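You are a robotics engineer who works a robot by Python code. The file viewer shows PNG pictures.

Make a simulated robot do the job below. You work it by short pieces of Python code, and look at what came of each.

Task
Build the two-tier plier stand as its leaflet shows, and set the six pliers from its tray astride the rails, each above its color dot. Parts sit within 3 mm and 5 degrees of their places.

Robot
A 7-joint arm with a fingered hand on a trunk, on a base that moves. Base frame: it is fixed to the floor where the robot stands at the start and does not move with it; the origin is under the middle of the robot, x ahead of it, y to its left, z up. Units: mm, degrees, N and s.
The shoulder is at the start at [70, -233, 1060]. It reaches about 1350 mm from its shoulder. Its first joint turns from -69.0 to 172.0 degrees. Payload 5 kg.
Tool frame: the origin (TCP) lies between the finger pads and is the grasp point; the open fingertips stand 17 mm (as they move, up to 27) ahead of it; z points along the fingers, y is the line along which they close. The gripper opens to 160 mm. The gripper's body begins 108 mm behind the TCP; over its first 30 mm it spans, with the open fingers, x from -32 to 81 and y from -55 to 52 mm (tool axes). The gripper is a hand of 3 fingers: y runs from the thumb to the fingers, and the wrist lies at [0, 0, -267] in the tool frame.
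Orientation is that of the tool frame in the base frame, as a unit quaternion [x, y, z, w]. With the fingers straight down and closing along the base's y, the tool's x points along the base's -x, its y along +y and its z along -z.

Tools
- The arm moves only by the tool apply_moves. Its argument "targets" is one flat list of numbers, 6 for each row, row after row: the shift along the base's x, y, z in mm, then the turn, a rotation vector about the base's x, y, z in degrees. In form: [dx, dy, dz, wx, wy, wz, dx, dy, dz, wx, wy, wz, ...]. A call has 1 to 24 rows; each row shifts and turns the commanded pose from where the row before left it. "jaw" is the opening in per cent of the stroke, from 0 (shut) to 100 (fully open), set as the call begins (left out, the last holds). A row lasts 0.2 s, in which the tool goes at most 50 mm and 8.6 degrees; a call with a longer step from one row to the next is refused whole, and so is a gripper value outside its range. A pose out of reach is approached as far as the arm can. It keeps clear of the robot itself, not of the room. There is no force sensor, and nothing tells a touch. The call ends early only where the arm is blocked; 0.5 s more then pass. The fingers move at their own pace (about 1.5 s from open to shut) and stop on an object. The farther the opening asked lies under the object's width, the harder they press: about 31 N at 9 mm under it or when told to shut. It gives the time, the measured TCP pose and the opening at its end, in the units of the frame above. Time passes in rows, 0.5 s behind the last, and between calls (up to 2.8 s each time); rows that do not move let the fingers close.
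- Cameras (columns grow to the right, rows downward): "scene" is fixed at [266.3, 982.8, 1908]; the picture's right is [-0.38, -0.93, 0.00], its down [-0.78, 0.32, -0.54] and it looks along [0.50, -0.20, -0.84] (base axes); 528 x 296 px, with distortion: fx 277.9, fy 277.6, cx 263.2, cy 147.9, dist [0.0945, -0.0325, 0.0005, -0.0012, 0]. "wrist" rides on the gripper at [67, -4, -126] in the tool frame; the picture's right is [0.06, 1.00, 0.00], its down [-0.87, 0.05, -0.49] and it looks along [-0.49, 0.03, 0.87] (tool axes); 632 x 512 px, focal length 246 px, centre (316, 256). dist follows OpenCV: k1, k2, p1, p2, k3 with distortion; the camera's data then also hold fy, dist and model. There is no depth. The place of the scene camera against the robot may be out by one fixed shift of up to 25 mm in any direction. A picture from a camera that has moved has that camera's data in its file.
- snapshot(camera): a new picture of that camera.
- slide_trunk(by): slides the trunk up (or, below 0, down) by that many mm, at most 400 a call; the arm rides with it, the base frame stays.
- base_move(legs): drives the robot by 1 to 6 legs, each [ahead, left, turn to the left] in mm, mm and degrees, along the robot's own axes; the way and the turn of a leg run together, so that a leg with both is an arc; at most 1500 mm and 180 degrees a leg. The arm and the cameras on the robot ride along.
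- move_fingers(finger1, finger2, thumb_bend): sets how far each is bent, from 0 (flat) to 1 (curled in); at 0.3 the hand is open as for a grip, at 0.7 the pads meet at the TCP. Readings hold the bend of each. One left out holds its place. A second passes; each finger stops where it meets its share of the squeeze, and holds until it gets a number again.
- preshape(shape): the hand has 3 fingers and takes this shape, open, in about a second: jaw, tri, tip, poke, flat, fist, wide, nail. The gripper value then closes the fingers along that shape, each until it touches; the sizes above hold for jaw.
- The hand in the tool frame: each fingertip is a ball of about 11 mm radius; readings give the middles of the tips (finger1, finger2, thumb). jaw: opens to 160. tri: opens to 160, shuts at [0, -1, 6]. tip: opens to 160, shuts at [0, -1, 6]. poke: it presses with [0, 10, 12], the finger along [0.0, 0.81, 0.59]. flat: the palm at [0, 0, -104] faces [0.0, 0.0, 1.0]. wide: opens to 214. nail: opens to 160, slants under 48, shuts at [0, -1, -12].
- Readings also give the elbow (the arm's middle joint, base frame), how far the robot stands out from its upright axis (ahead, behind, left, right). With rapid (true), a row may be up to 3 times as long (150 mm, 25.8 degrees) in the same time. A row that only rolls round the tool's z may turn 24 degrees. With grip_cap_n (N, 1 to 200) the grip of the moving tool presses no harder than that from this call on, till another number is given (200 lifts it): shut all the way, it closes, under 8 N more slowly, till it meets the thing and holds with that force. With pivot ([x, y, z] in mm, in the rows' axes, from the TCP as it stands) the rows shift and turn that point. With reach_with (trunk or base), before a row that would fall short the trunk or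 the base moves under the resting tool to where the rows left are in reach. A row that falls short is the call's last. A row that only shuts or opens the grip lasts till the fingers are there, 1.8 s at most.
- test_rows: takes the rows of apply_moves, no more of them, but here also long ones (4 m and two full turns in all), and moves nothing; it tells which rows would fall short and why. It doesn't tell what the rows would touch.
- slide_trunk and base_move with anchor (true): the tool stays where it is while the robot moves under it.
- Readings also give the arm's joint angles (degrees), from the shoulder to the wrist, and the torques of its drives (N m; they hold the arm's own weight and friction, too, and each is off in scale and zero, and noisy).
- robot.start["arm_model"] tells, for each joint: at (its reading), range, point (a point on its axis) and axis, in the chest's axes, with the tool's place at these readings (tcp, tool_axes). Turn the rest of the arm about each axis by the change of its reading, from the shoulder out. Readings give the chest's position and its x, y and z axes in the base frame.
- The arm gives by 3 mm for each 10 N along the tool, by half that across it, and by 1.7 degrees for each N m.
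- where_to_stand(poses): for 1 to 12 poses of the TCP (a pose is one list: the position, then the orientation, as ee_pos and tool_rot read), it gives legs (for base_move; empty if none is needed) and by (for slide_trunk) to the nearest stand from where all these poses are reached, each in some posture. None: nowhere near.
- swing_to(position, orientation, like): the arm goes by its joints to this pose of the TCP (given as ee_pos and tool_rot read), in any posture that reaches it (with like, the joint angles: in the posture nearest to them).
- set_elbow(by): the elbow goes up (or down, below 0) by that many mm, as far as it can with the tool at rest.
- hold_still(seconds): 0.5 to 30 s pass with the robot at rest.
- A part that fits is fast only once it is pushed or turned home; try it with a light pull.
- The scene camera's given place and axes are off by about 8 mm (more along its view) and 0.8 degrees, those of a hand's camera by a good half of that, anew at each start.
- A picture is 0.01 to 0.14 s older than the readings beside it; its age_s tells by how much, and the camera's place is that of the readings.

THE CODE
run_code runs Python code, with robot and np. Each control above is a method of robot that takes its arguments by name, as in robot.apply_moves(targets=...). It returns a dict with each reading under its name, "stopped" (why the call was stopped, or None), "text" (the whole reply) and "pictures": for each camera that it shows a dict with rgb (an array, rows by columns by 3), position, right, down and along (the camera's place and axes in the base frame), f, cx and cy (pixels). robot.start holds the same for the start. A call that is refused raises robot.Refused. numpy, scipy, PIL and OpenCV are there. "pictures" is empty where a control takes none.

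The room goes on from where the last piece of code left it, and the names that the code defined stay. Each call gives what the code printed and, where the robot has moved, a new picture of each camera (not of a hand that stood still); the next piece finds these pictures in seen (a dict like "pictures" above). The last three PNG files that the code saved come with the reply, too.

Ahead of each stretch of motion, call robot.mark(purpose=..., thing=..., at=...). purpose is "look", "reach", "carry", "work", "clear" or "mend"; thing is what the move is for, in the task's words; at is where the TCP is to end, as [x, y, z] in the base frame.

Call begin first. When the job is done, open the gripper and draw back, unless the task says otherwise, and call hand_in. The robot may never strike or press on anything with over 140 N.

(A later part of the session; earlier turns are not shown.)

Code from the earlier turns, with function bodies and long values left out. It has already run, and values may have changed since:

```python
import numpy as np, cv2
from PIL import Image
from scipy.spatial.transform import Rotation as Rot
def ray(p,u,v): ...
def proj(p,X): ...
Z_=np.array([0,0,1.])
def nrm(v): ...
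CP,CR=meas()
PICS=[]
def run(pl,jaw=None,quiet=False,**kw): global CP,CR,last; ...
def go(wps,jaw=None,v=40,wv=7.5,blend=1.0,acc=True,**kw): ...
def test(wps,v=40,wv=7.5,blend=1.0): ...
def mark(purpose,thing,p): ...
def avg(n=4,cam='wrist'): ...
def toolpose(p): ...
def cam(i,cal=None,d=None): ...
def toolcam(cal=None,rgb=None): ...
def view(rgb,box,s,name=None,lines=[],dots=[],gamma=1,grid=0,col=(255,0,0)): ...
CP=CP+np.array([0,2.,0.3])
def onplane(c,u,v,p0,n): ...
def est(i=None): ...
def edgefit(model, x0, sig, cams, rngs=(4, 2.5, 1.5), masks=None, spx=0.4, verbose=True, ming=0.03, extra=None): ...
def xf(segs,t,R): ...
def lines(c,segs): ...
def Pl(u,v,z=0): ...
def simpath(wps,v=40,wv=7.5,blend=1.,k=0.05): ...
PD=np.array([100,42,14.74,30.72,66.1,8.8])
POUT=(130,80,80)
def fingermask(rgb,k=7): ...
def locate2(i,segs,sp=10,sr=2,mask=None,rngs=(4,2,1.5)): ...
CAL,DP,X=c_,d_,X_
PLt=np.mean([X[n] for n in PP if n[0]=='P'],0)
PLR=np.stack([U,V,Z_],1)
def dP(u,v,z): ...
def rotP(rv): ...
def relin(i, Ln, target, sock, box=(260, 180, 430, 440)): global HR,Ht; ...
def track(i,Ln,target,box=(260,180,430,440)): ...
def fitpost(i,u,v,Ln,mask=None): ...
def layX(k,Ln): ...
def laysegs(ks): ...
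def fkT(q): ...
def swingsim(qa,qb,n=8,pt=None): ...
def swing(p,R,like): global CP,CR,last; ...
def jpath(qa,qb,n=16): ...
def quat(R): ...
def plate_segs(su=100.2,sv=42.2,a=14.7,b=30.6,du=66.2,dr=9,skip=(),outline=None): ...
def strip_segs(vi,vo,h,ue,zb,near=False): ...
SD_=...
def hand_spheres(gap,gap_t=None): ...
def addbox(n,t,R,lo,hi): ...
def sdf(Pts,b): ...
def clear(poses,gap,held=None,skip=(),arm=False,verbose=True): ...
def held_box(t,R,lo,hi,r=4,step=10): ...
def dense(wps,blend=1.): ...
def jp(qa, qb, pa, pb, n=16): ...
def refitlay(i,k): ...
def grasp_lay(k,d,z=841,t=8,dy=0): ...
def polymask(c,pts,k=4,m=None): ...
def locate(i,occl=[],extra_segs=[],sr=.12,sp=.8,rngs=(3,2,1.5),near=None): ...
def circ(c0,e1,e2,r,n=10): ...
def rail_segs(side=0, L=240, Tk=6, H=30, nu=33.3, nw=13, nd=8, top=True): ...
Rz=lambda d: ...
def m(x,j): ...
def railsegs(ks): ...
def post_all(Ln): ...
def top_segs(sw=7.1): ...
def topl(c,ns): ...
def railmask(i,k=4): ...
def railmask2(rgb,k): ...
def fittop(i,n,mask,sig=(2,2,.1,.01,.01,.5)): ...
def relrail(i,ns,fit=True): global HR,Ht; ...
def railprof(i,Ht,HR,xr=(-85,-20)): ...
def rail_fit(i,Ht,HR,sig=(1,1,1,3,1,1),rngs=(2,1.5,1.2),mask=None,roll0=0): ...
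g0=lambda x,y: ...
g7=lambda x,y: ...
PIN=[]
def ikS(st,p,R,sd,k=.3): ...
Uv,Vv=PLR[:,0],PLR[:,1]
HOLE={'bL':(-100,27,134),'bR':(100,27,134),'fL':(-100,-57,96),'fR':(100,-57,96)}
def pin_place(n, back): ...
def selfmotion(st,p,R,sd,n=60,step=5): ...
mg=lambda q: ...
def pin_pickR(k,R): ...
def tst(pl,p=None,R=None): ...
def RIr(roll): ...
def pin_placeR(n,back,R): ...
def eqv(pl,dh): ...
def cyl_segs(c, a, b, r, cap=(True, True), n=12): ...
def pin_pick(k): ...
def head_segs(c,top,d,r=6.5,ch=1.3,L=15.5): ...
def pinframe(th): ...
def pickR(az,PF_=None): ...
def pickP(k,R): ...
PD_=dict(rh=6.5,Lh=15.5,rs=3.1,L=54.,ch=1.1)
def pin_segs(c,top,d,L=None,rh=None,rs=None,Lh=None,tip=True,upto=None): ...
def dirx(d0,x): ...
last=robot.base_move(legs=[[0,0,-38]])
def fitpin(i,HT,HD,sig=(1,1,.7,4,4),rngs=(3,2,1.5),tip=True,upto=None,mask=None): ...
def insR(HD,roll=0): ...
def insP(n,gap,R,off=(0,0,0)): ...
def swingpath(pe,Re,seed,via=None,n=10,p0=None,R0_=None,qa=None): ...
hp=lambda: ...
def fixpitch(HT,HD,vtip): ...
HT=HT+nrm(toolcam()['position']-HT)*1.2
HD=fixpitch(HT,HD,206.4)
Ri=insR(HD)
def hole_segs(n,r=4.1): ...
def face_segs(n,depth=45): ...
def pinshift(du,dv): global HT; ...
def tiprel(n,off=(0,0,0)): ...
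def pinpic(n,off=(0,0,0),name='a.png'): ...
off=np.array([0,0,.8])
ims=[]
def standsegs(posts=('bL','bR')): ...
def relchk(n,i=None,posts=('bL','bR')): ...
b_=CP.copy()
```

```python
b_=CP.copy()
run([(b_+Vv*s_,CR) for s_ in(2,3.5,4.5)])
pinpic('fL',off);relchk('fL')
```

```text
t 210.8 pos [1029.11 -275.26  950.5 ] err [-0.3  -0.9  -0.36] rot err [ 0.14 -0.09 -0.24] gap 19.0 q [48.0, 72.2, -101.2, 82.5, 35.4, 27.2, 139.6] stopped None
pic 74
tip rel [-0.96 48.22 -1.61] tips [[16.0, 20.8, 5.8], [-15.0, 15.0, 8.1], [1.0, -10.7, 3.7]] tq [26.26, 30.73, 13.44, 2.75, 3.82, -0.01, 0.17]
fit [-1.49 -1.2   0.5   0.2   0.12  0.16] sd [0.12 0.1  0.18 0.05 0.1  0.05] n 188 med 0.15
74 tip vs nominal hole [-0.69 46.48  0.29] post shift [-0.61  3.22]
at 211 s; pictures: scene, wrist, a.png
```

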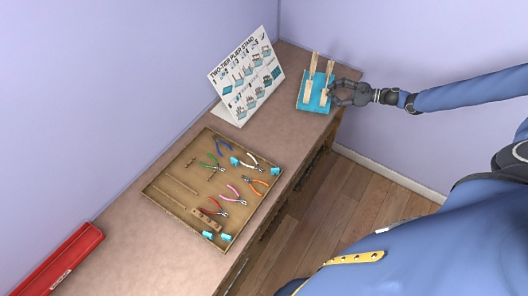

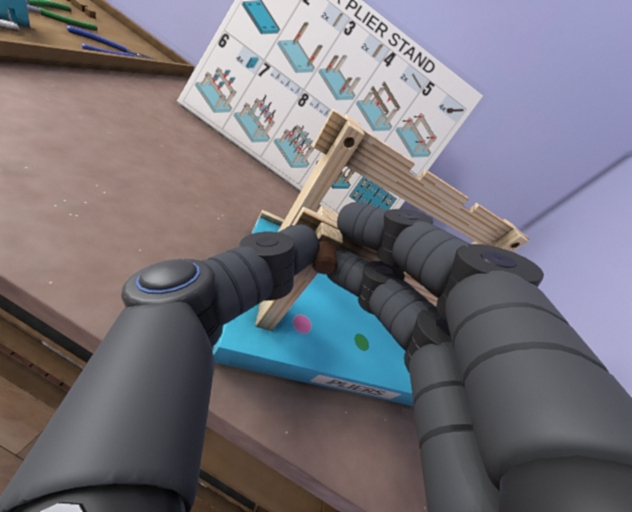

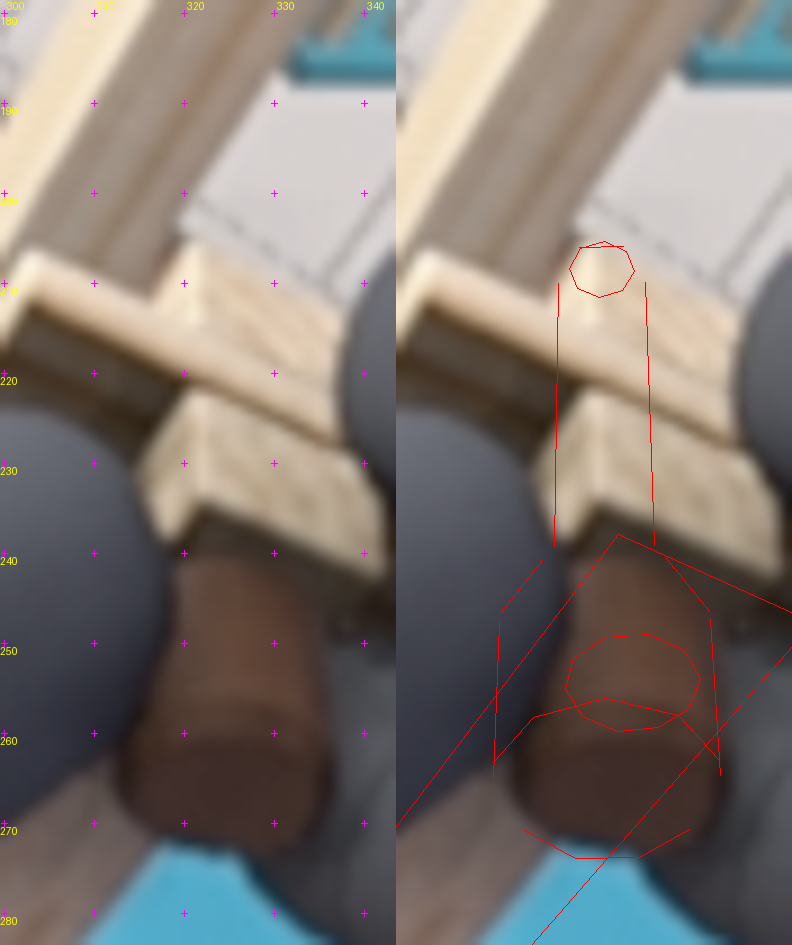

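```python
run([(CP+Vv*1.6,CR)])
pinpic('fL',off);relchk('fL')
```

```text
t 211.3 pos [1028.5  -275.08  951.4 ] err [-2.41 -1.26  0.54] rot err [ 0.23 -0.09 -0.17] gap 19.0 q [48.0, 72.2, -101.1, 82.6, 35.2, 27.0, 139.6] stopped None
pic 75
tip rel [-1.4  47.72 -0.7 ] tips [[16.0, 20.8, 5.8], [-15.0, 15.0, 8.1], [1.0, -10.7, 3.7]] tq [26.29, 29.06, 14.0, 2.31, 3.69, 0.12, 0.2]
fit [ 0.18 -0.66  0.34  0.14  0.04  0.09] sd [0.12 0.1  0.18 0.05 0.1  0.05] n 188 med 0.15
75 tip vs nominal hole [-0.84 47.61  0.26] post shift [-0.73  3.79]
at 211 s; pictures: scene, wrist, a.png
```

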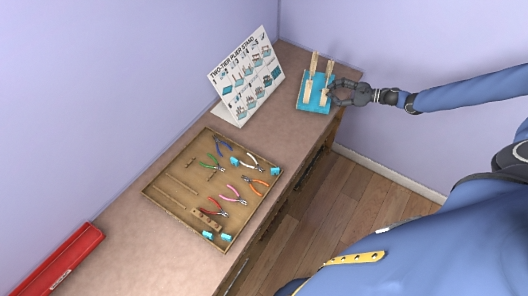

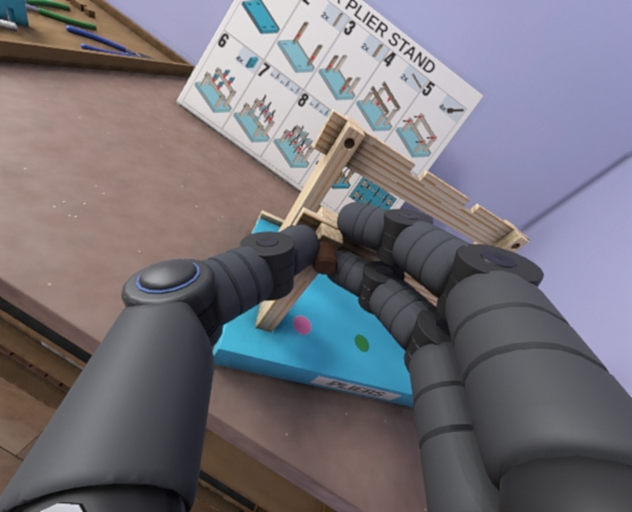

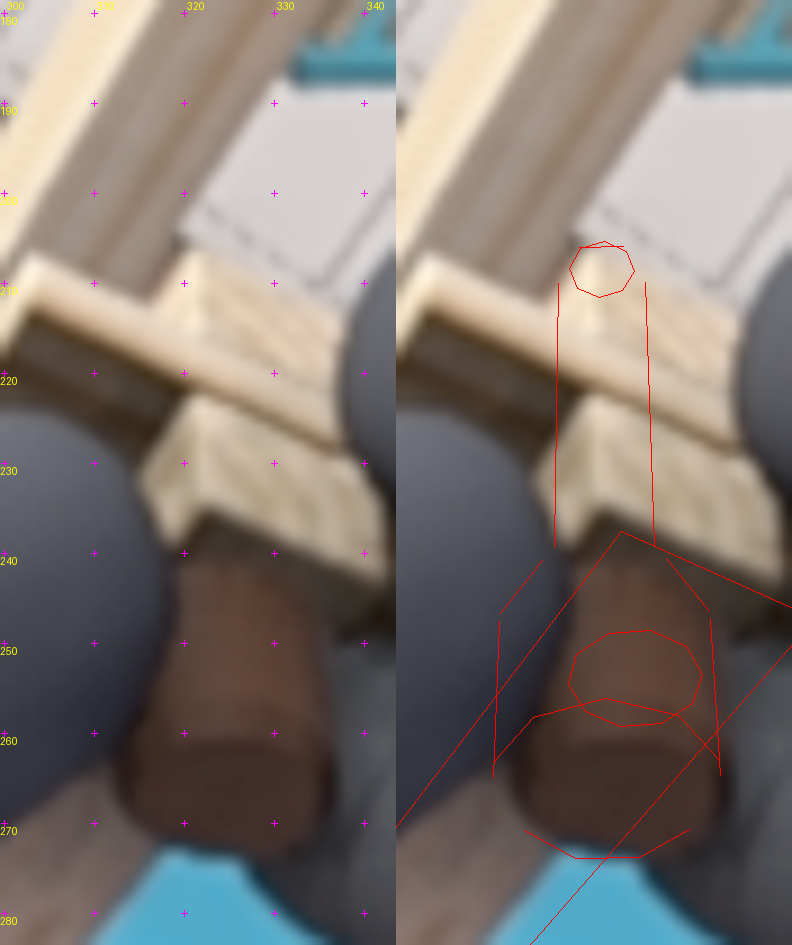

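```python
b_=CP.copy();mark('clear','the pin',b_-Vv*45)
run([(b_-Vv*2.2+Uv*.4,CR),(b_-Vv*4.2+Uv*.7,CR)]);pinpic('fL',off);relchk('fL')
run([(CP,CR)]*1,jaw=13)
go([(CP-Vv*35+Z_*10,CR)],v=20)
p_=avg();relchk('fL');c_=cam(len(PICS)-1)
u,v,z=HOLE['fL'];view(c_['rgb'],(270,160,390,280),7,'b.png',gamma=.7,lines=lines(c_,face_segs('fL')+pin_segs(c_,Pl(u,v-15.5,z),Vv)[:13]))
```

```text
t 212.0 pos [1027.32 -277.67  951.6 ] err [ 0.13 -1.78  0.74] rot err [ 0.14 -0.09 -0.24] gap 19.0 q [47.8, 72.2, -101.0, 82.3, 35.4, 27.4, 139.7] stopped None
pic 76
tip rel [ 0.71 45.73 -0.51] tips [[16.0, 20.8, 5.8], [-15.0, 15.0, 8.1], [1.0, -10.7, 3.7]] tq [23.71, 30.38, 13.26, 1.39, 3.86, 0.01, 0.36]
fit [ 0.29 -0.15 -0.55  0.16  0.1   0.23] sd [0.12 0.1  0.18 0.05 0.1  0.05] n 190 med 0.12
76 tip vs nominal hole [ 0.05 45.92 -0.53] post shift [0.38 2.26]
t 213.5 pos [1026.93 -277.88  951.6 ] err [-0.26 -2.    0.74] rot err [ 0.14 -0.09 -0.24] gap 20.8 q [47.7, 72.2, -101.0, 82.3, 35.5, 27.4, 139.7] stopped None
t 214.7 pos [ 994.71 -287.97  963.3 ] err [ 0.48 -0.34  2.44] rot err [ 0.17  0.06 -0.29] gap 20.5 q [48.3, 75.0, -102.7, 83.6, 37.0, 28.7, 140.5] stopped None
pic 77
fit [-0.03 -0.66  0.43  0.13  0.05  0.19] sd [0.13 0.16 0.26 0.06 0.11 0.05] n 191 med 0.12
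77 tip vs nominal hole [-0.51 10.86 11.49] post shift [-0.23 -0.27]
at 215 s; pictures: scene, wrist, a.png, b.png
```

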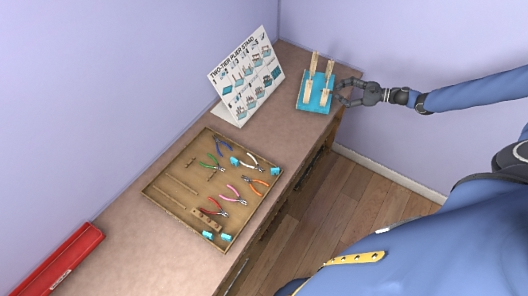

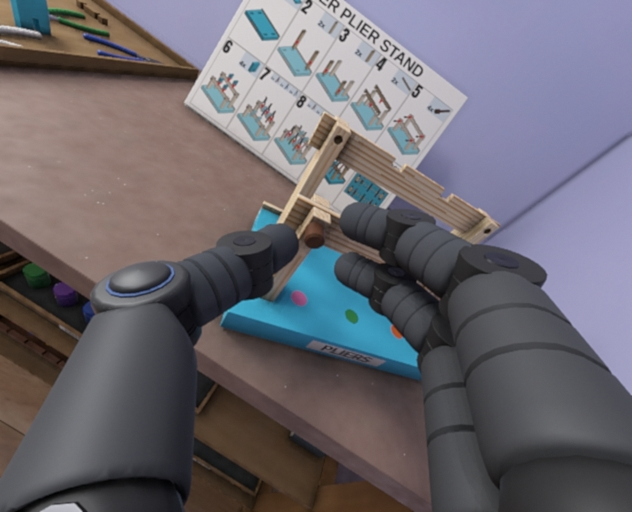

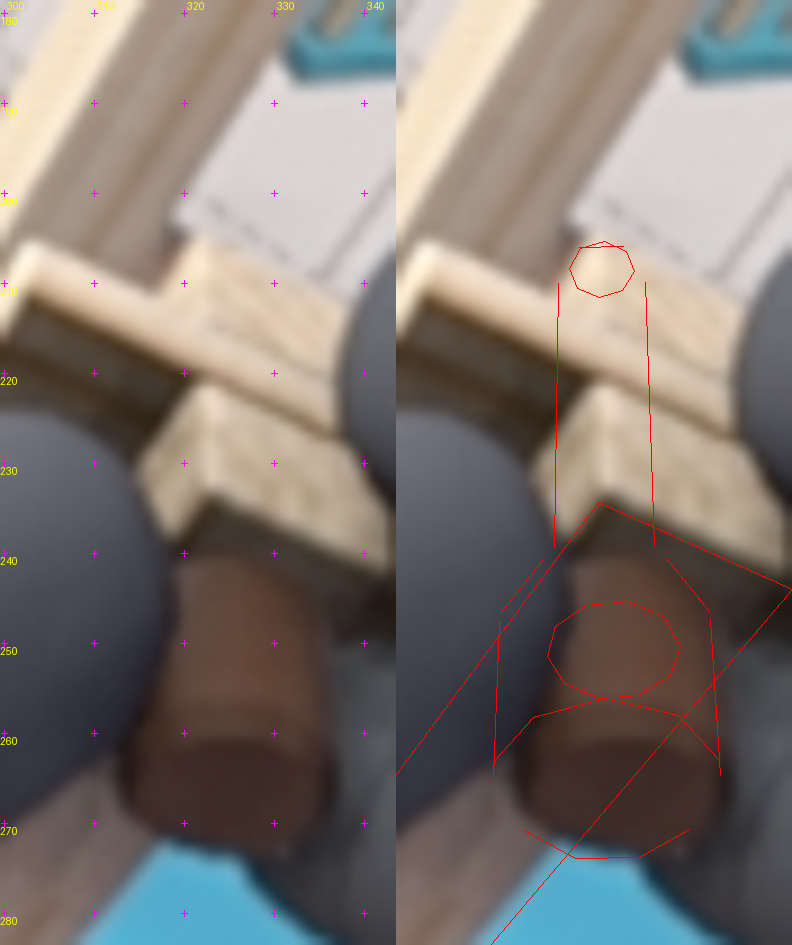

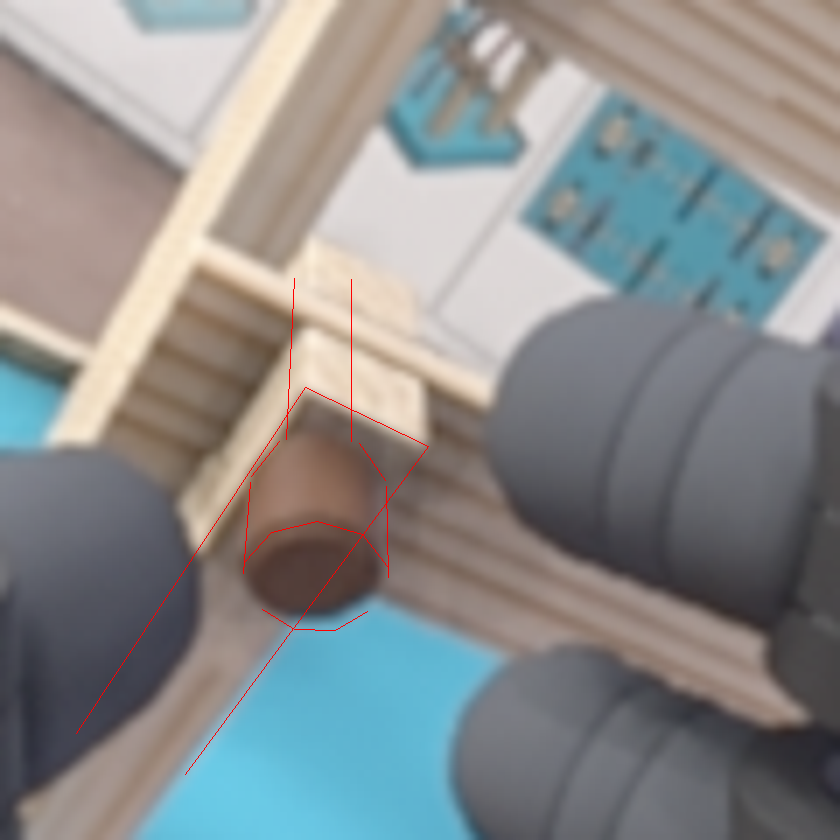

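```python
PG=np.array([-8.3,2.8,5.6]);PD_.update(rh=6.8,Lh=14.8)
addbox('pfL',Pl(*HOLE['fL']),PLR,(-7,-15,-7),(7,43,7))
addbox('holder',np.zeros(3),np.eye(3),(1088,486,826),(1243,512,859))
R_=pickR(-30);pk=pickP(1,R_)
wps=[(CP-Vv*15+Z_*8,CR)]
wps+=swingpath(pk+Z_*60,R_,[80,-5,-112,93,-66,-25,100],via=(1060,90,1010),p0=wps[0][0])+[(pk+Z_*24,R_)]
clear(dense(wps),24);test(wps,48,8);print(simpath(wps,48,8)[::3].round())
```

```text
qb [  89.  -11. -120.   96.  -70.  -11.  113.] 0.0
clear 89 {'fL': (27.1, 5, [-15.0, 23.0, 6.0]), 'rF': (31.8, 6, [-15.0, 23.0, 6.0]), 'pfL': (17.6, 4, [-15.0, 23.0, 6.0]), 'holder': (25.5, 88, [15.0, 23.0, 6.0])}
22 every row is in reach
fingertips at the last pose, as now bent (base frame): [[669.0, 1098.0, 894.0], [699.0, 1101.0, 898.0], [687.0, 1057.0, 901.0]]
[[  49.   76. -103.   85.   35.   30.  140.    0.]
 [  58.   79. -104.   98.   11.   29.  132.    0.]
 [  68.   74. -103.  107.  -15.   24.  123.    0.]
 [  76.   61. -104.  111.  -34.   15.  117.    0.]
 [  81.   44. -106.  112.  -48.    5.  115.    0.]
 [  85.   24. -109.  110.  -58.   -4.  115.    0.]
 [  88.    2. -114.  102.  -67.  -10.  114.    0.]
 [  85.  -11. -120.   93.  -71.  -15.  111.    0.]]
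at 215 s; pictures: scene, wrist
```

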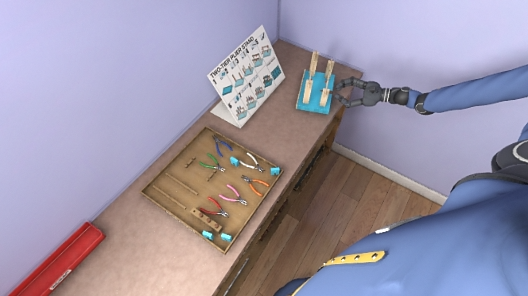

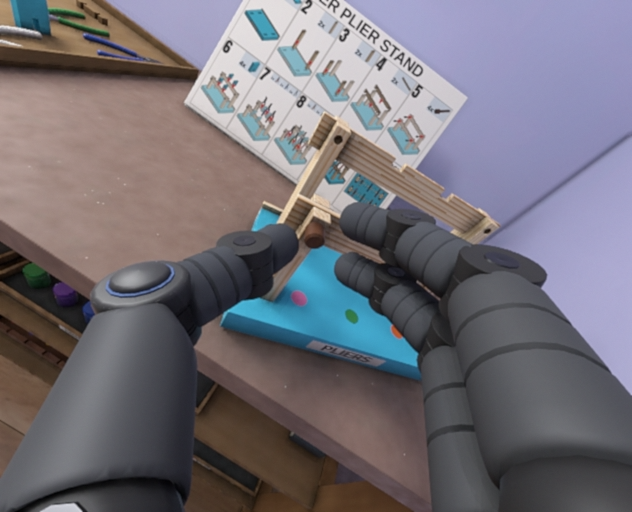

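```python
def topin(k,az,first,via=(1060,90,1010)):
    R_=pickR(az);pk=pickP(k,R_)
    wps=list(first)
    wps+=swingpath(pk+Z_*60,R_,[80,-5,-112,93,-66,-25,85-az],via=via,p0=wps[-1][0])+[(pk+Z_*24,R_)]
    return wps,pk,R_
def headfit(k,name='a.png'):
    p_=avg();c_=cam(len(PICS)-1);m_=fingermask(p_['rgb'],3)
    x=edgefit(lambda x,j:pin_segs(c_,PIN[k]+[x[0],x[1],0],-Z_)[:13],[0,0],[3,3],[c_],(4,2.5,1.5),ming=.015,masks=[m_])
    u,v=proj(c_,PIN[k])[0].round().astype(int)
    view(c_['rgb'],(u-60,v-70,u+60,v+50),7,name,gamma=.7,lines=lines(c_,pin_segs(c_,PIN[k]+[x[0],x[1],0],-Z_)[:13]))
    t_,R_=toolpose(p_);g=PIN[k]+[x[0],x[1],-7];print('pin in tool',(g-t_)@R_);return g,t_,R_
wps,pk,Rk=topin(1,-15,[(CP-Vv*15+Z_*8,CR)])
clear(dense(wps),24);mark('reach','a pin',pk)
go(wps,v=48,wv=8,jaw=14)
g_p,t_,R_=headfit(1)
```

```text
qb [  89.   -9. -119.   98.  -69.  -15.   98.] 0.0
clear 91 {'fL': (27.3, 5, [-15.0, 23.0, 6.0]), 'rF': (32.1, 6, [-15.0, 23.0, 6.0]), 'pfL': (17.8, 4, [-15.0, 23.0, 6.0]), 'holder': (24.3, 90, [15.0, 23.0, 6.0])}
t 220.3 pos [1176.18  500.06  903.7 ] err [-0.31  1.63  0.5 ] rot err [ 0.23  0.01 -0.26] gap 22.1 q [88.3, -9.9, -121.9, 98.2, -65.7, -16.1, 98.6] stopped None
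pic 78
fit [-0.76 -0.61] sd [0.14 0.11] n 20 med 0.34
pin in tool [-4.04  2.89 29.71]
at 220 s; pictures: scene, wrist, a.png
```

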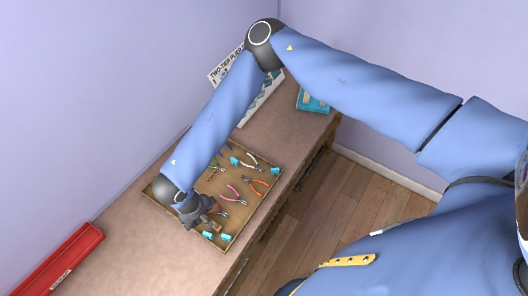

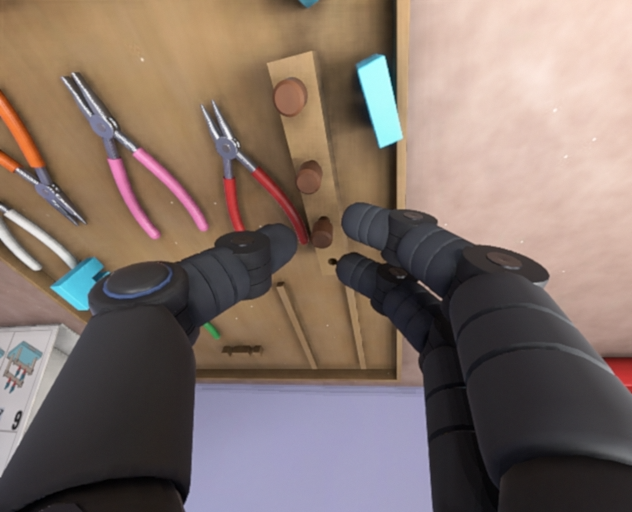

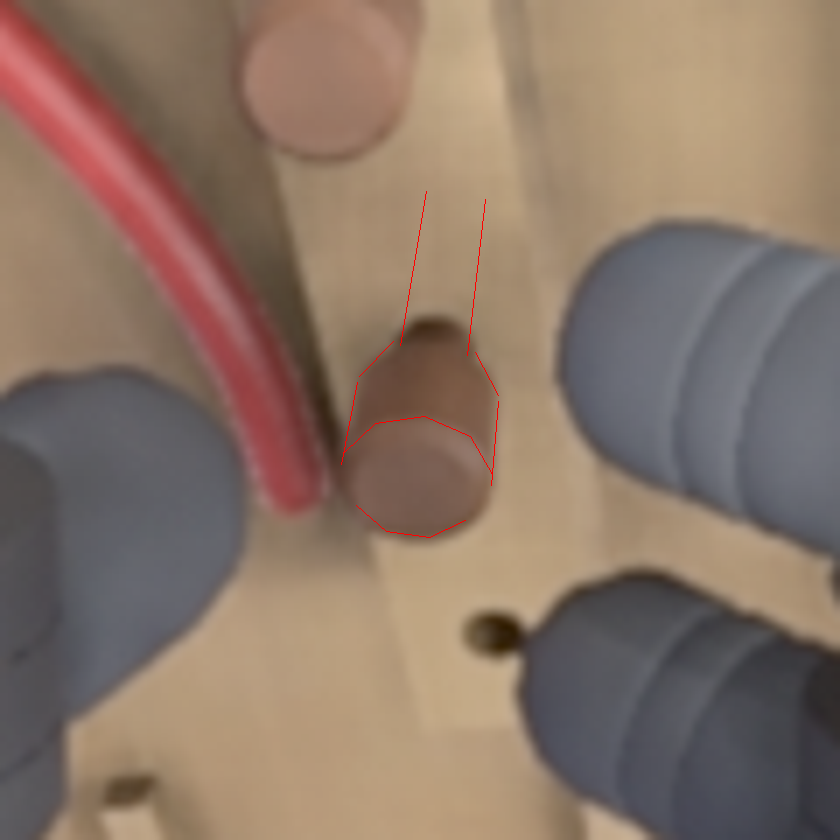

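```python
def pinchlift(k,g,t_,R_,dest):
    d_=g-R_@PG-t_
    go([(CP+d_*[1,1,.4],CR),(CP+d_,CR)],v=13,blend=.5)
    g2,t2,R2=headfit(k,'b.png');e=(g2-t2)@R2-PG
    if np.abs(e[:2]).max()>2.5: raise RuntimeError('off')
    global last
    last=robot.move_fingers(finger2=0.705,thumb_bend=0.705);print(last['fingertips'])
    mark('carry','a pin',dest)
    run([(CP+Z_*z_,CR) for z_ in(3,9,17,26,36,46,54)])
    p_=avg();print(last['fingertips'])
    view(p_['rgb'],(290,190,360,290),9,'a.png',gamma=.6,grid=10)
pinchlift(1,g_p,t_,R_,insP('fR',-43,Ri))
```

```text
t 221.6 pos [1175.46  495.33  879.1 ] err [-0.72 -1.    0.29] rot err [ 0.23  0.01 -0.26] gap 22.1 q [86.4, -9.8, -123.2, 96.6, -64.6, -17.3, 97.3] stopped None
pic 79
fit [-0.88  0.02] sd [0.12 0.08] n 25 med 0.38
pin in tool [-8.01  5.79  5.21]
Traceback (most recent call last):
  File "code138", line 13, in <module>
    pinchlift(1,g_p,t_,R_,insP('fR',-43,Ri))
    ~~~~~~~~~^^^^^^^^^^^^^^^^^^^^^^^^^^^^^^^
  File "code138", line 6, in pinchlift
    if np.abs(e[:2]).max()>2.5: raise RuntimeError('off')
                                ^^^^^^^^^^^^^^^^^^^^^^^^^
RuntimeError: off
at 222 s; pictures: scene, wrist, b.png
```

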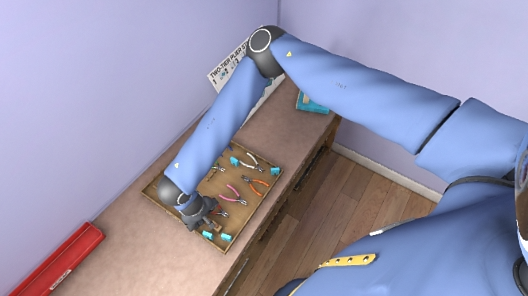

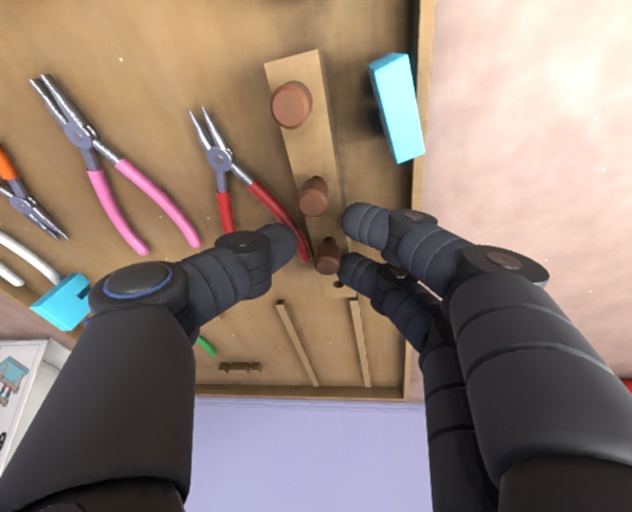

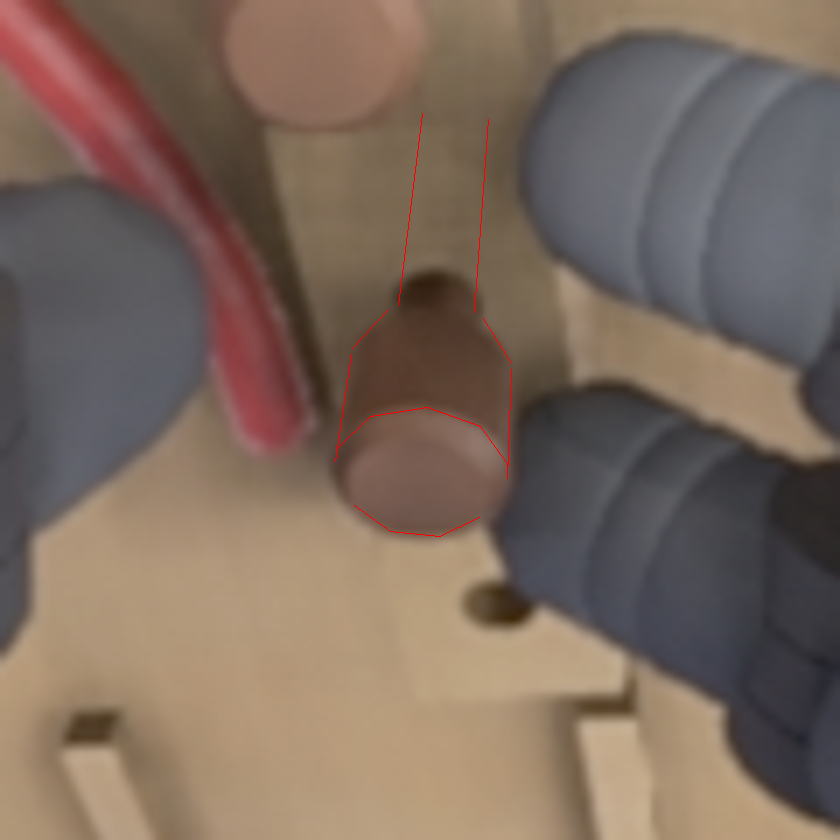

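```python
def pinch2(dest):
    global last
    last=robot.move_fingers(finger2=0.705,thumb_bend=0.705);print(last['fingertips'])
    mark('carry','a pin',dest)
    run([(CP+Z_*z_,CR) for z_ in(3,9,17,26,36,46,54)])
    p_=avg();print(last['fingertips'])
    view(p_['rgb'],(290,190,360,290),9,'a.png',gamma=.6,grid=10)
y_=CR[:,1].copy();y_[2]=0
run([(CP+y_*3,CR)]);pinch2(insP('fR',-43,Ri))
```

```text
t 222.1 pos [1177.08  497.49  878.9 ] err [ 0.09 -1.71  0.09] rot err [ 0.23  0.01 -0.26] gap 22.1 q [86.3, -10.0, -123.1, 96.3, -64.6, -17.2, 97.2] stopped None
[[14.8, 22.3, 5.9], [-15.6, 16.4, 8.8], [-0.5, -11.0, 6.9]]
t 225.2 pos [1176.26  498.42  933.  ] err [-0.72 -0.78  0.19] rot err [ 0.19 -0.1  -0.37] gap 20.0 q [90.5, -9.2, -119.9, 100.4, -67.3, -14.7, 99.8] stopped None
pic 80
[[14.8, 22.3, 5.9], [-15.0, 17.3, 9.5], [-0.1, -9.4, 3.8]]
at 225 s; pictures: scene, wrist, a.png
```

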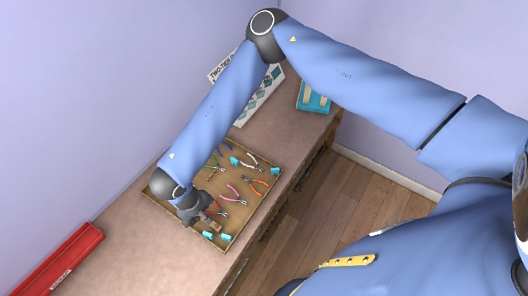

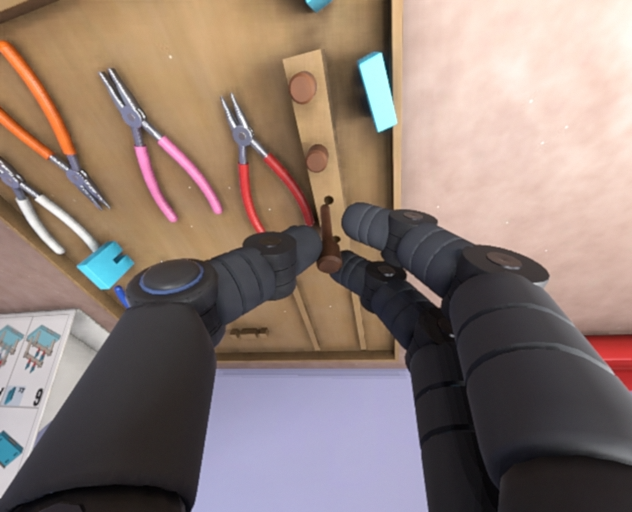

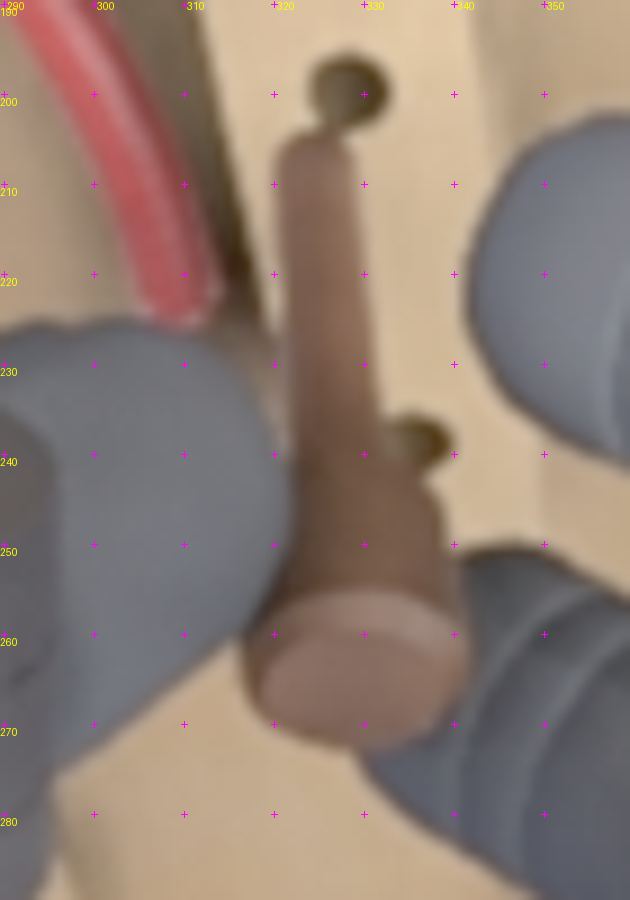

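```python
HT1,HD1=HT.copy(),HD.copy()
def pinpose(i,top_uv,tip_u,tip_v):
    tc=toolcam(rgb=PICS[i]['rgb']);a=onplane(tc,*top_uv,np.array([0,0,-2.6]),Z_)
    o,d=ray(tc,tip_u,tip_v+2.7);b_=(a-o)@d;s_=b_+np.sqrt(b_*b_-(a-o)@(a-o)+58**2);D=nrm(o+d*s_-a)
    x=edgefit(lambda x,j:pin_segs(tc,a+[x[0],x[1],0],dirx(D,[0,x[2]]),tip=False),np.zeros(3),[1,1,3],[tc],(2,1.5),ming=.015,masks=[fingermask(tc['rgb'],3)])
    a=a+[x[0],x[1],0];D=fixpitch(a,dirx(D,[0,x[2]]),tip_v);print('top',a,'dir',D.round(3),'tip',a+D*58)
    view(tc['rgb'],(290,190,360,290),9,'a.png',gamma=.6,lines=lines(tc,pin_segs(tc,a,D)));return a,D
HT,HD=pinpose(80,(329.5,266),324.5,204.0)
def armclear(sp):
    P=np.array([fkT(q[:7])[2] for q in sp]);print('arm min l',P[:,3:,1].min(0).round(),'min z',P[:,3:,2].min(0).round(),'margin',min(mg(q[:7]) for q in sp).round(),'end',sp[-1].round())
Ri=insR(HD)
wps=swingpath(insP('fR',45,Ri)+Uv*-10,Ri,[35,62,-70,55,20,52,138],via=(1000,-60,1010))+[(insP('fR',12,Ri),Ri)]
clear(dense(wps),12,hp());test(wps,48,8);armclear(simpath(wps,48,8))
```

```text
fit [ 0.08 -0.13 -0.07] sd [0.11 0.11 0.19] n 35 med 0.25
top [-8.04  6.57 -2.6 ] dir [ 0.24 -0.04  0.97] tip [ 6.02  4.54 53.63]
qb [ 29.  63. -56.  50.   6.  55. 129.] 0.0
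clear 106 {'fR': (15.0, 105, 'held'), 'fL': (29.3, 83, 'held'), 'rF': (27.0, 105, 'held'), 'pfL': (27.7, 85, 'held'), 'holder': (24.6, 0, 'held')}
25 every row is in reach
fingertips at the last pose, as now bent (base frame): [[1146.0, 190.0, 971.0], [1151.0, 182.0, 942.0], [1126.0, 200.0, 945.0]]
arm min l [-254. -473. -536. -525.] min z [1286. 1024. 1003.  992.] margin 17.0 end [ 39.  61. -76.  46.  26.  53. 146.   0.]
at 225 s; pictures: scene, wrist, a.png
```

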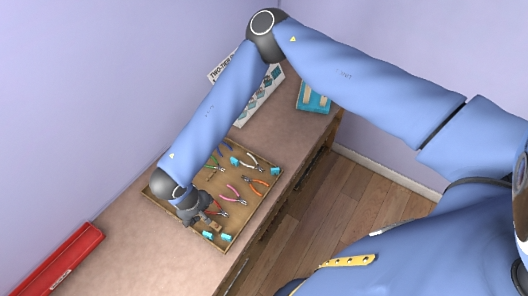

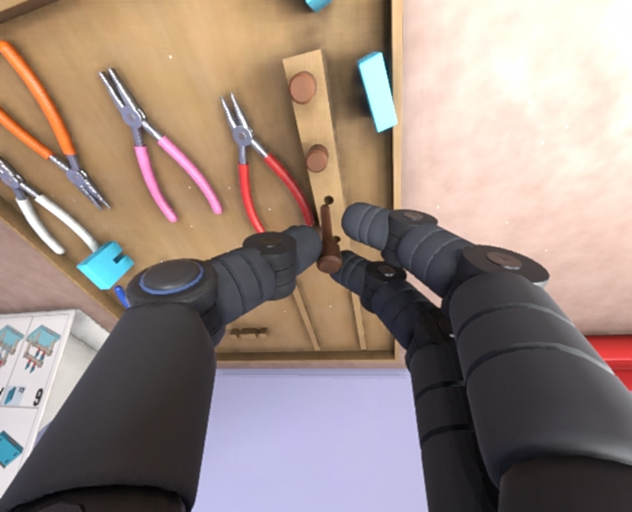

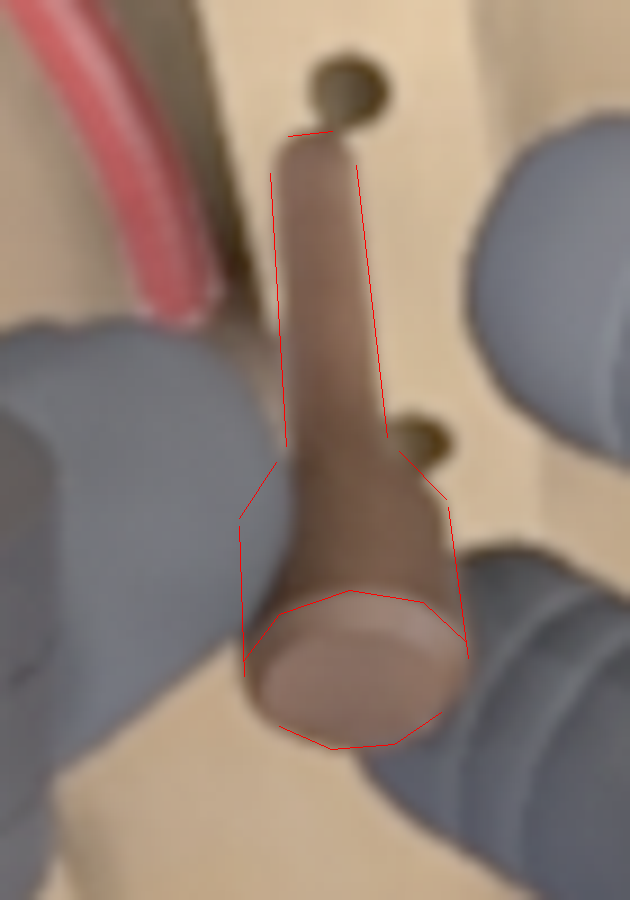

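```python
p1=CP+np.array([-5,-25,22])
wps=[(p1,CR)]+swingpath(insP('fR',45,Ri)+Uv*-10,Ri,[35,62,-70,55,20,52,138],via=(1000,-60,1010),p0=p1)+[(insP('fR',10,Ri),Ri)]
clear(dense(wps),12,hp())
go(wps,v=48,wv=8)
off=np.array([0,0,.4]);pinpic('fR',off);relchk('fR')
```

```text
qb [ 29.  63. -56.  50.   6.  55. 129.] 0.0
clear 106 {'fR': (13.0, 105, 'held'), 'fL': (26.3, 83, 'held'), 'rF': (25.0, 105, 'held'), 'pfL': (24.7, 85, 'held'), 'holder': (29.3, 0, 'held')}
t 231.7 pos [1022.77 -483.97  950.5 ] err [ 0.67 -0.89  1.38] rot err [0.11 0.13 0.01] gap 19.1 q [40.1, 62.5, -81.4, 47.4, 32.3, 50.9, 150.2] stopped None
t 232.4 pos [1041.86 -482.19  950.7 ] err [ 0.8  -0.2   1.61] rot err [0.12 0.13 0.02] gap 19.1 q [41.3, 61.4, -81.7, 46.7, 30.8, 50.6, 149.5] stopped None
pic 81
tip rel [ 0.44 -9.32  1.11] tips [[14.8, 22.3, 5.9], [-15.0, 17.3, 9.5], [-0.1, -9.4, 3.8]] tq [29.6, 38.54, 11.46, -1.86, 3.5, -0.31, 0.22]
fit [-0.08 -1.04 -0.38  0.16 -0.02  0.23] sd [0.19 0.13 0.22 0.03 0.08 0.05] n 222 med 0.15
81 tip vs nominal hole [ 1.32 -9.57  1.66] post shift [ 0.  -0.2]
at 232 s; pictures: scene, wrist, a.png
```

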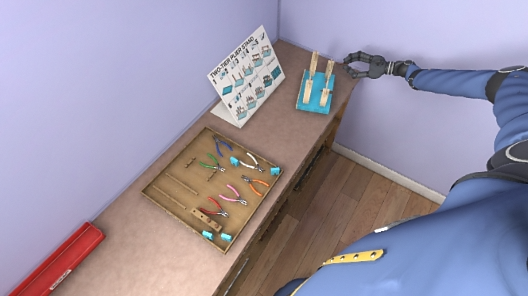

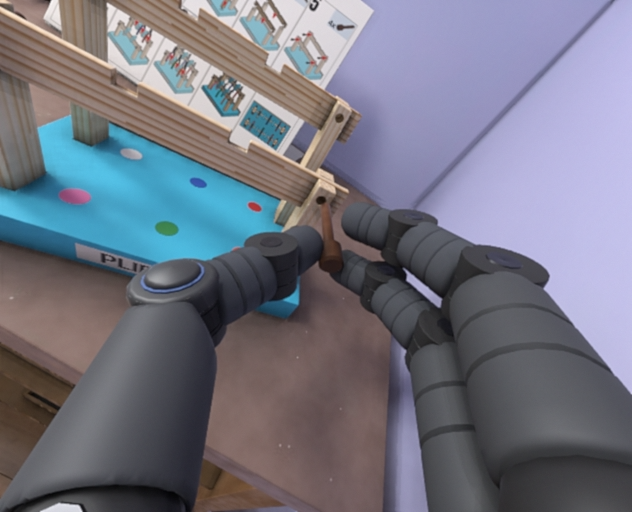

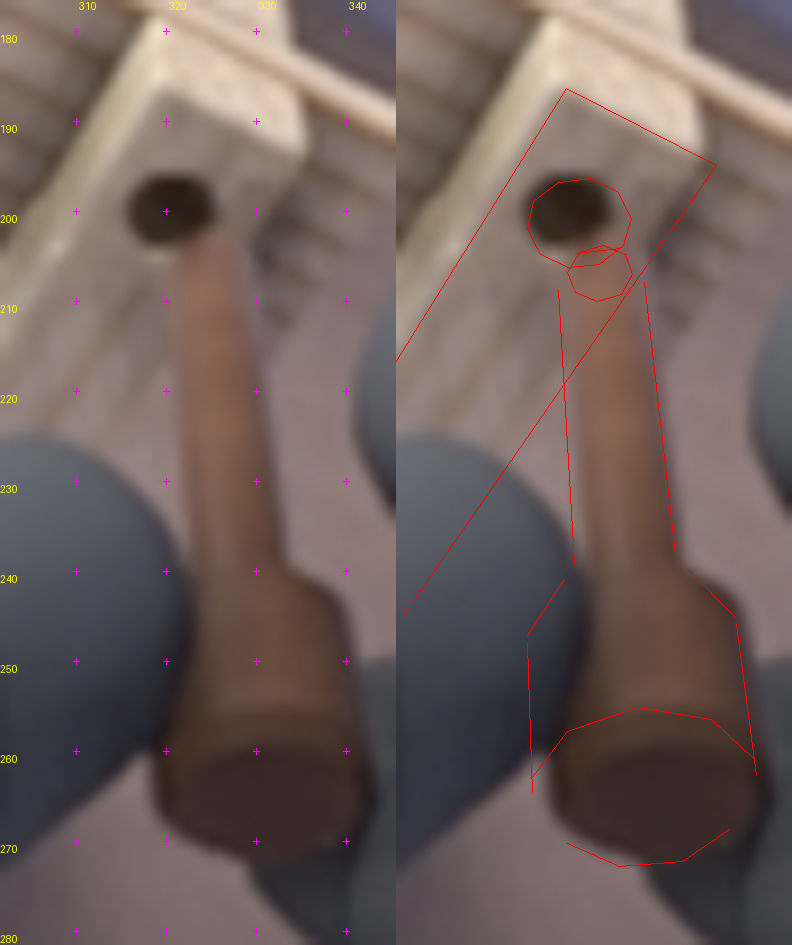

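```python
HT,HD=pinpose(81,(331,265.5),324.8,202.4)
def holeoff(n,i,uv):
    c_=cam(i);o_=(onplane(c_,*uv,Pl(*HOLE[n]),Vv)-Pl(*HOLE[n]))@PLR;print('hole off',o_);return o_
off=holeoff('fR',81,(320.7,199.8))
def aim(n,i,off,gap,turn=True,v=8):
    t_,R_=est(i);tp=t_+R_@(HT+HD*58);d=R_@HD;rv=np.cross(d,Vv) if turn else np.zeros(3)
    Rd=Rot.from_rotvec(rv).as_matrix();tgt=Pl(*(np.array(HOLE[n])+off))-Vv*gap
    dp=tgt-Rd@R_@(HT+HD*58)-t_;print('move',dp@PLR,'turn',np.degrees(rv)@PLR)
    go([(CP+dp,Rd@CR)],v=v)
aim('fR',81,off,3.5)
pinpic('fR',off,'b.png');relchk('fR')
```

```text
fit [ 0.02 -0.08 -0.03] sd [0.13 0.13 0.22] n 31 med 0.16
top [-7.74  7.4  -2.6 ] dir [ 0.26 -0.05  0.96] tip [ 7.31  4.73 53.35]
hole off [-0.59 -0.    0.62]
move [-2.64  6.26 -1.74] turn [-0.61 -0.   -1.22]
t 233.4 pos [1045.92 -479.65  948.2 ] err [-0.15 -2.25  0.85] rot err [ 0.11 -0.08  0.21] gap 19.1 q [41.7, 62.0, -82.5, 48.6, 30.1, 48.1, 148.8] stopped None
pic 82
tip rel [ 0.54 -4.78 -0.72] tips [[14.8, 22.3, 5.9], [-15.0, 17.3, 9.5], [-0.1, -9.4, 3.8]] tq [30.54, 36.37, 11.97, -2.17, 3.34, -0.3, 0.2]
fit [ 0.53 -0.16  0.52  0.17  0.16  0.2 ] sd [0.17 0.12 0.21 0.03 0.08 0.05] n 221 med 0.12
82 tip vs nominal hole [-0.1  -4.5   0.29] post shift [ 0.16 -0.06]
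at 233 s; pictures: scene, wrist, a.png, b.png
```

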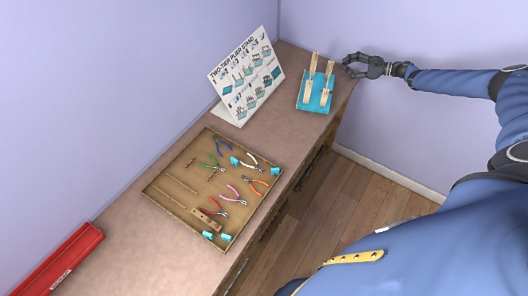

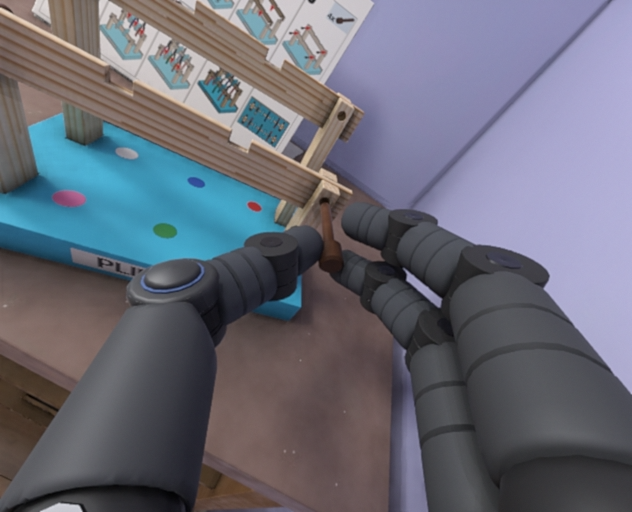

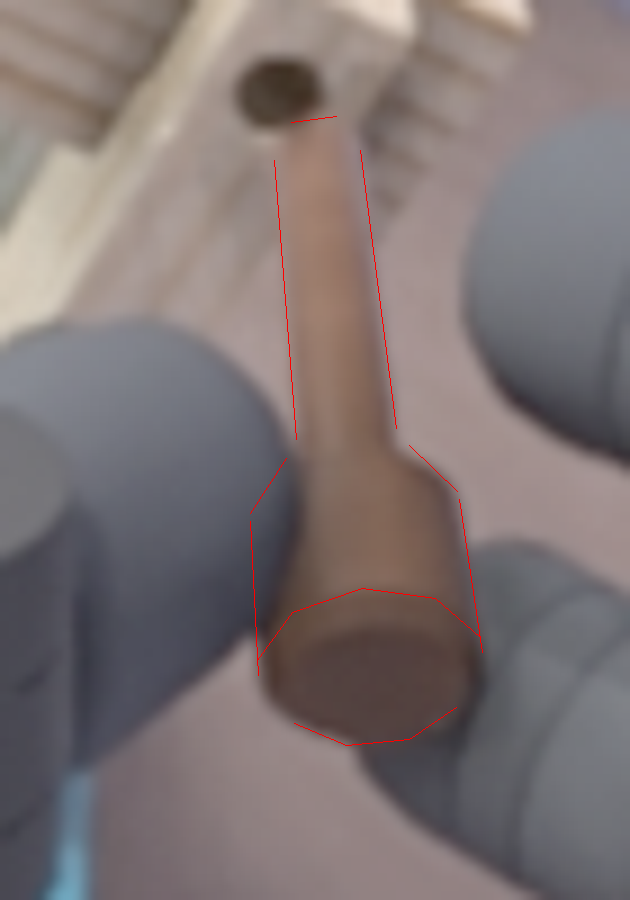

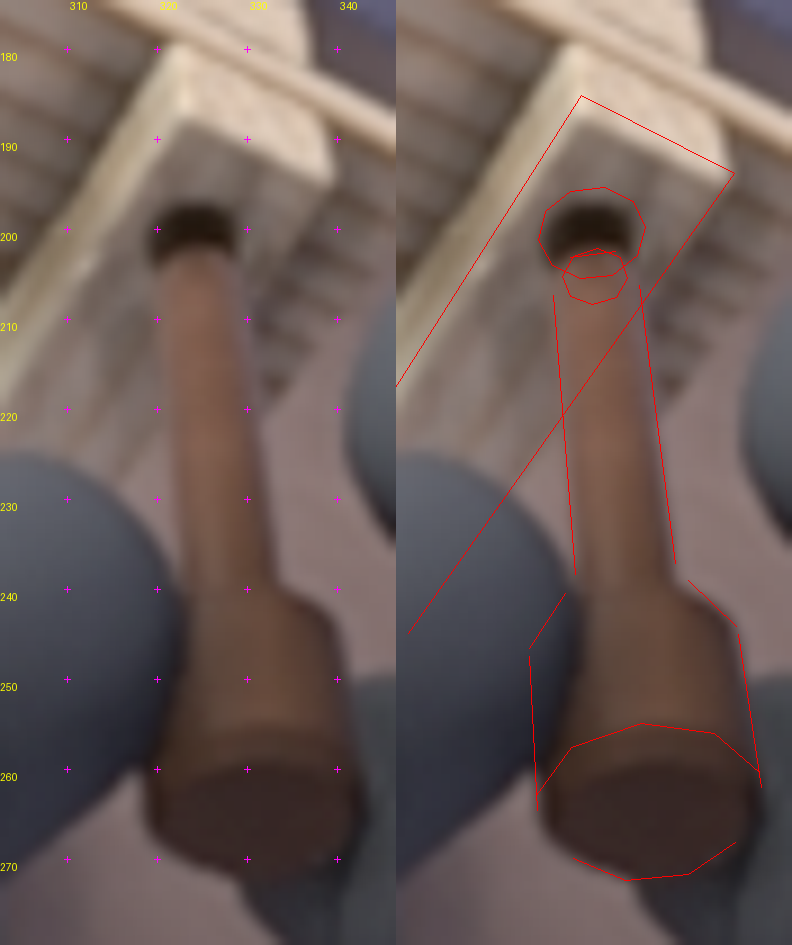

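```python
mark('work','a pin',CP+Vv*48)
b_=CP+dP(-.4,0,.2)
run([(b_+Vv*s_,CR) for s_ in(2.5,5,8,12,16,20,24)])
pinpic('fR',off);relchk('fR')
```

```text
t 235.1 pos [1068.21 -471.82  947.2 ] err [-0.34 -2.85 -0.35] rot err [ 0.11 -0.08  0.21] gap 19.1 q [42.9, 61.1, -82.9, 49.1, 28.5, 46.8, 147.6] stopped None
pic 83
tip rel [ 0.64 18.84 -1.72] tips [[14.8, 22.3, 5.9], [-15.0, 17.3, 9.5], [-0.1, -9.4, 3.8]] tq [30.73, 36.23, 13.25, -1.47, 3.63, -0.42, 0.15]
fit [ 1.34  0.69  0.29  0.22 -0.03  0.16] sd [0.13 0.09 0.16 0.03 0.08 0.04] n 255 med 0.17
83 tip vs nominal hole [-0.92 19.74 -0.6 ] post shift [-0.74 -0.37]
at 235 s; pictures: scene, wrist, a.png
```

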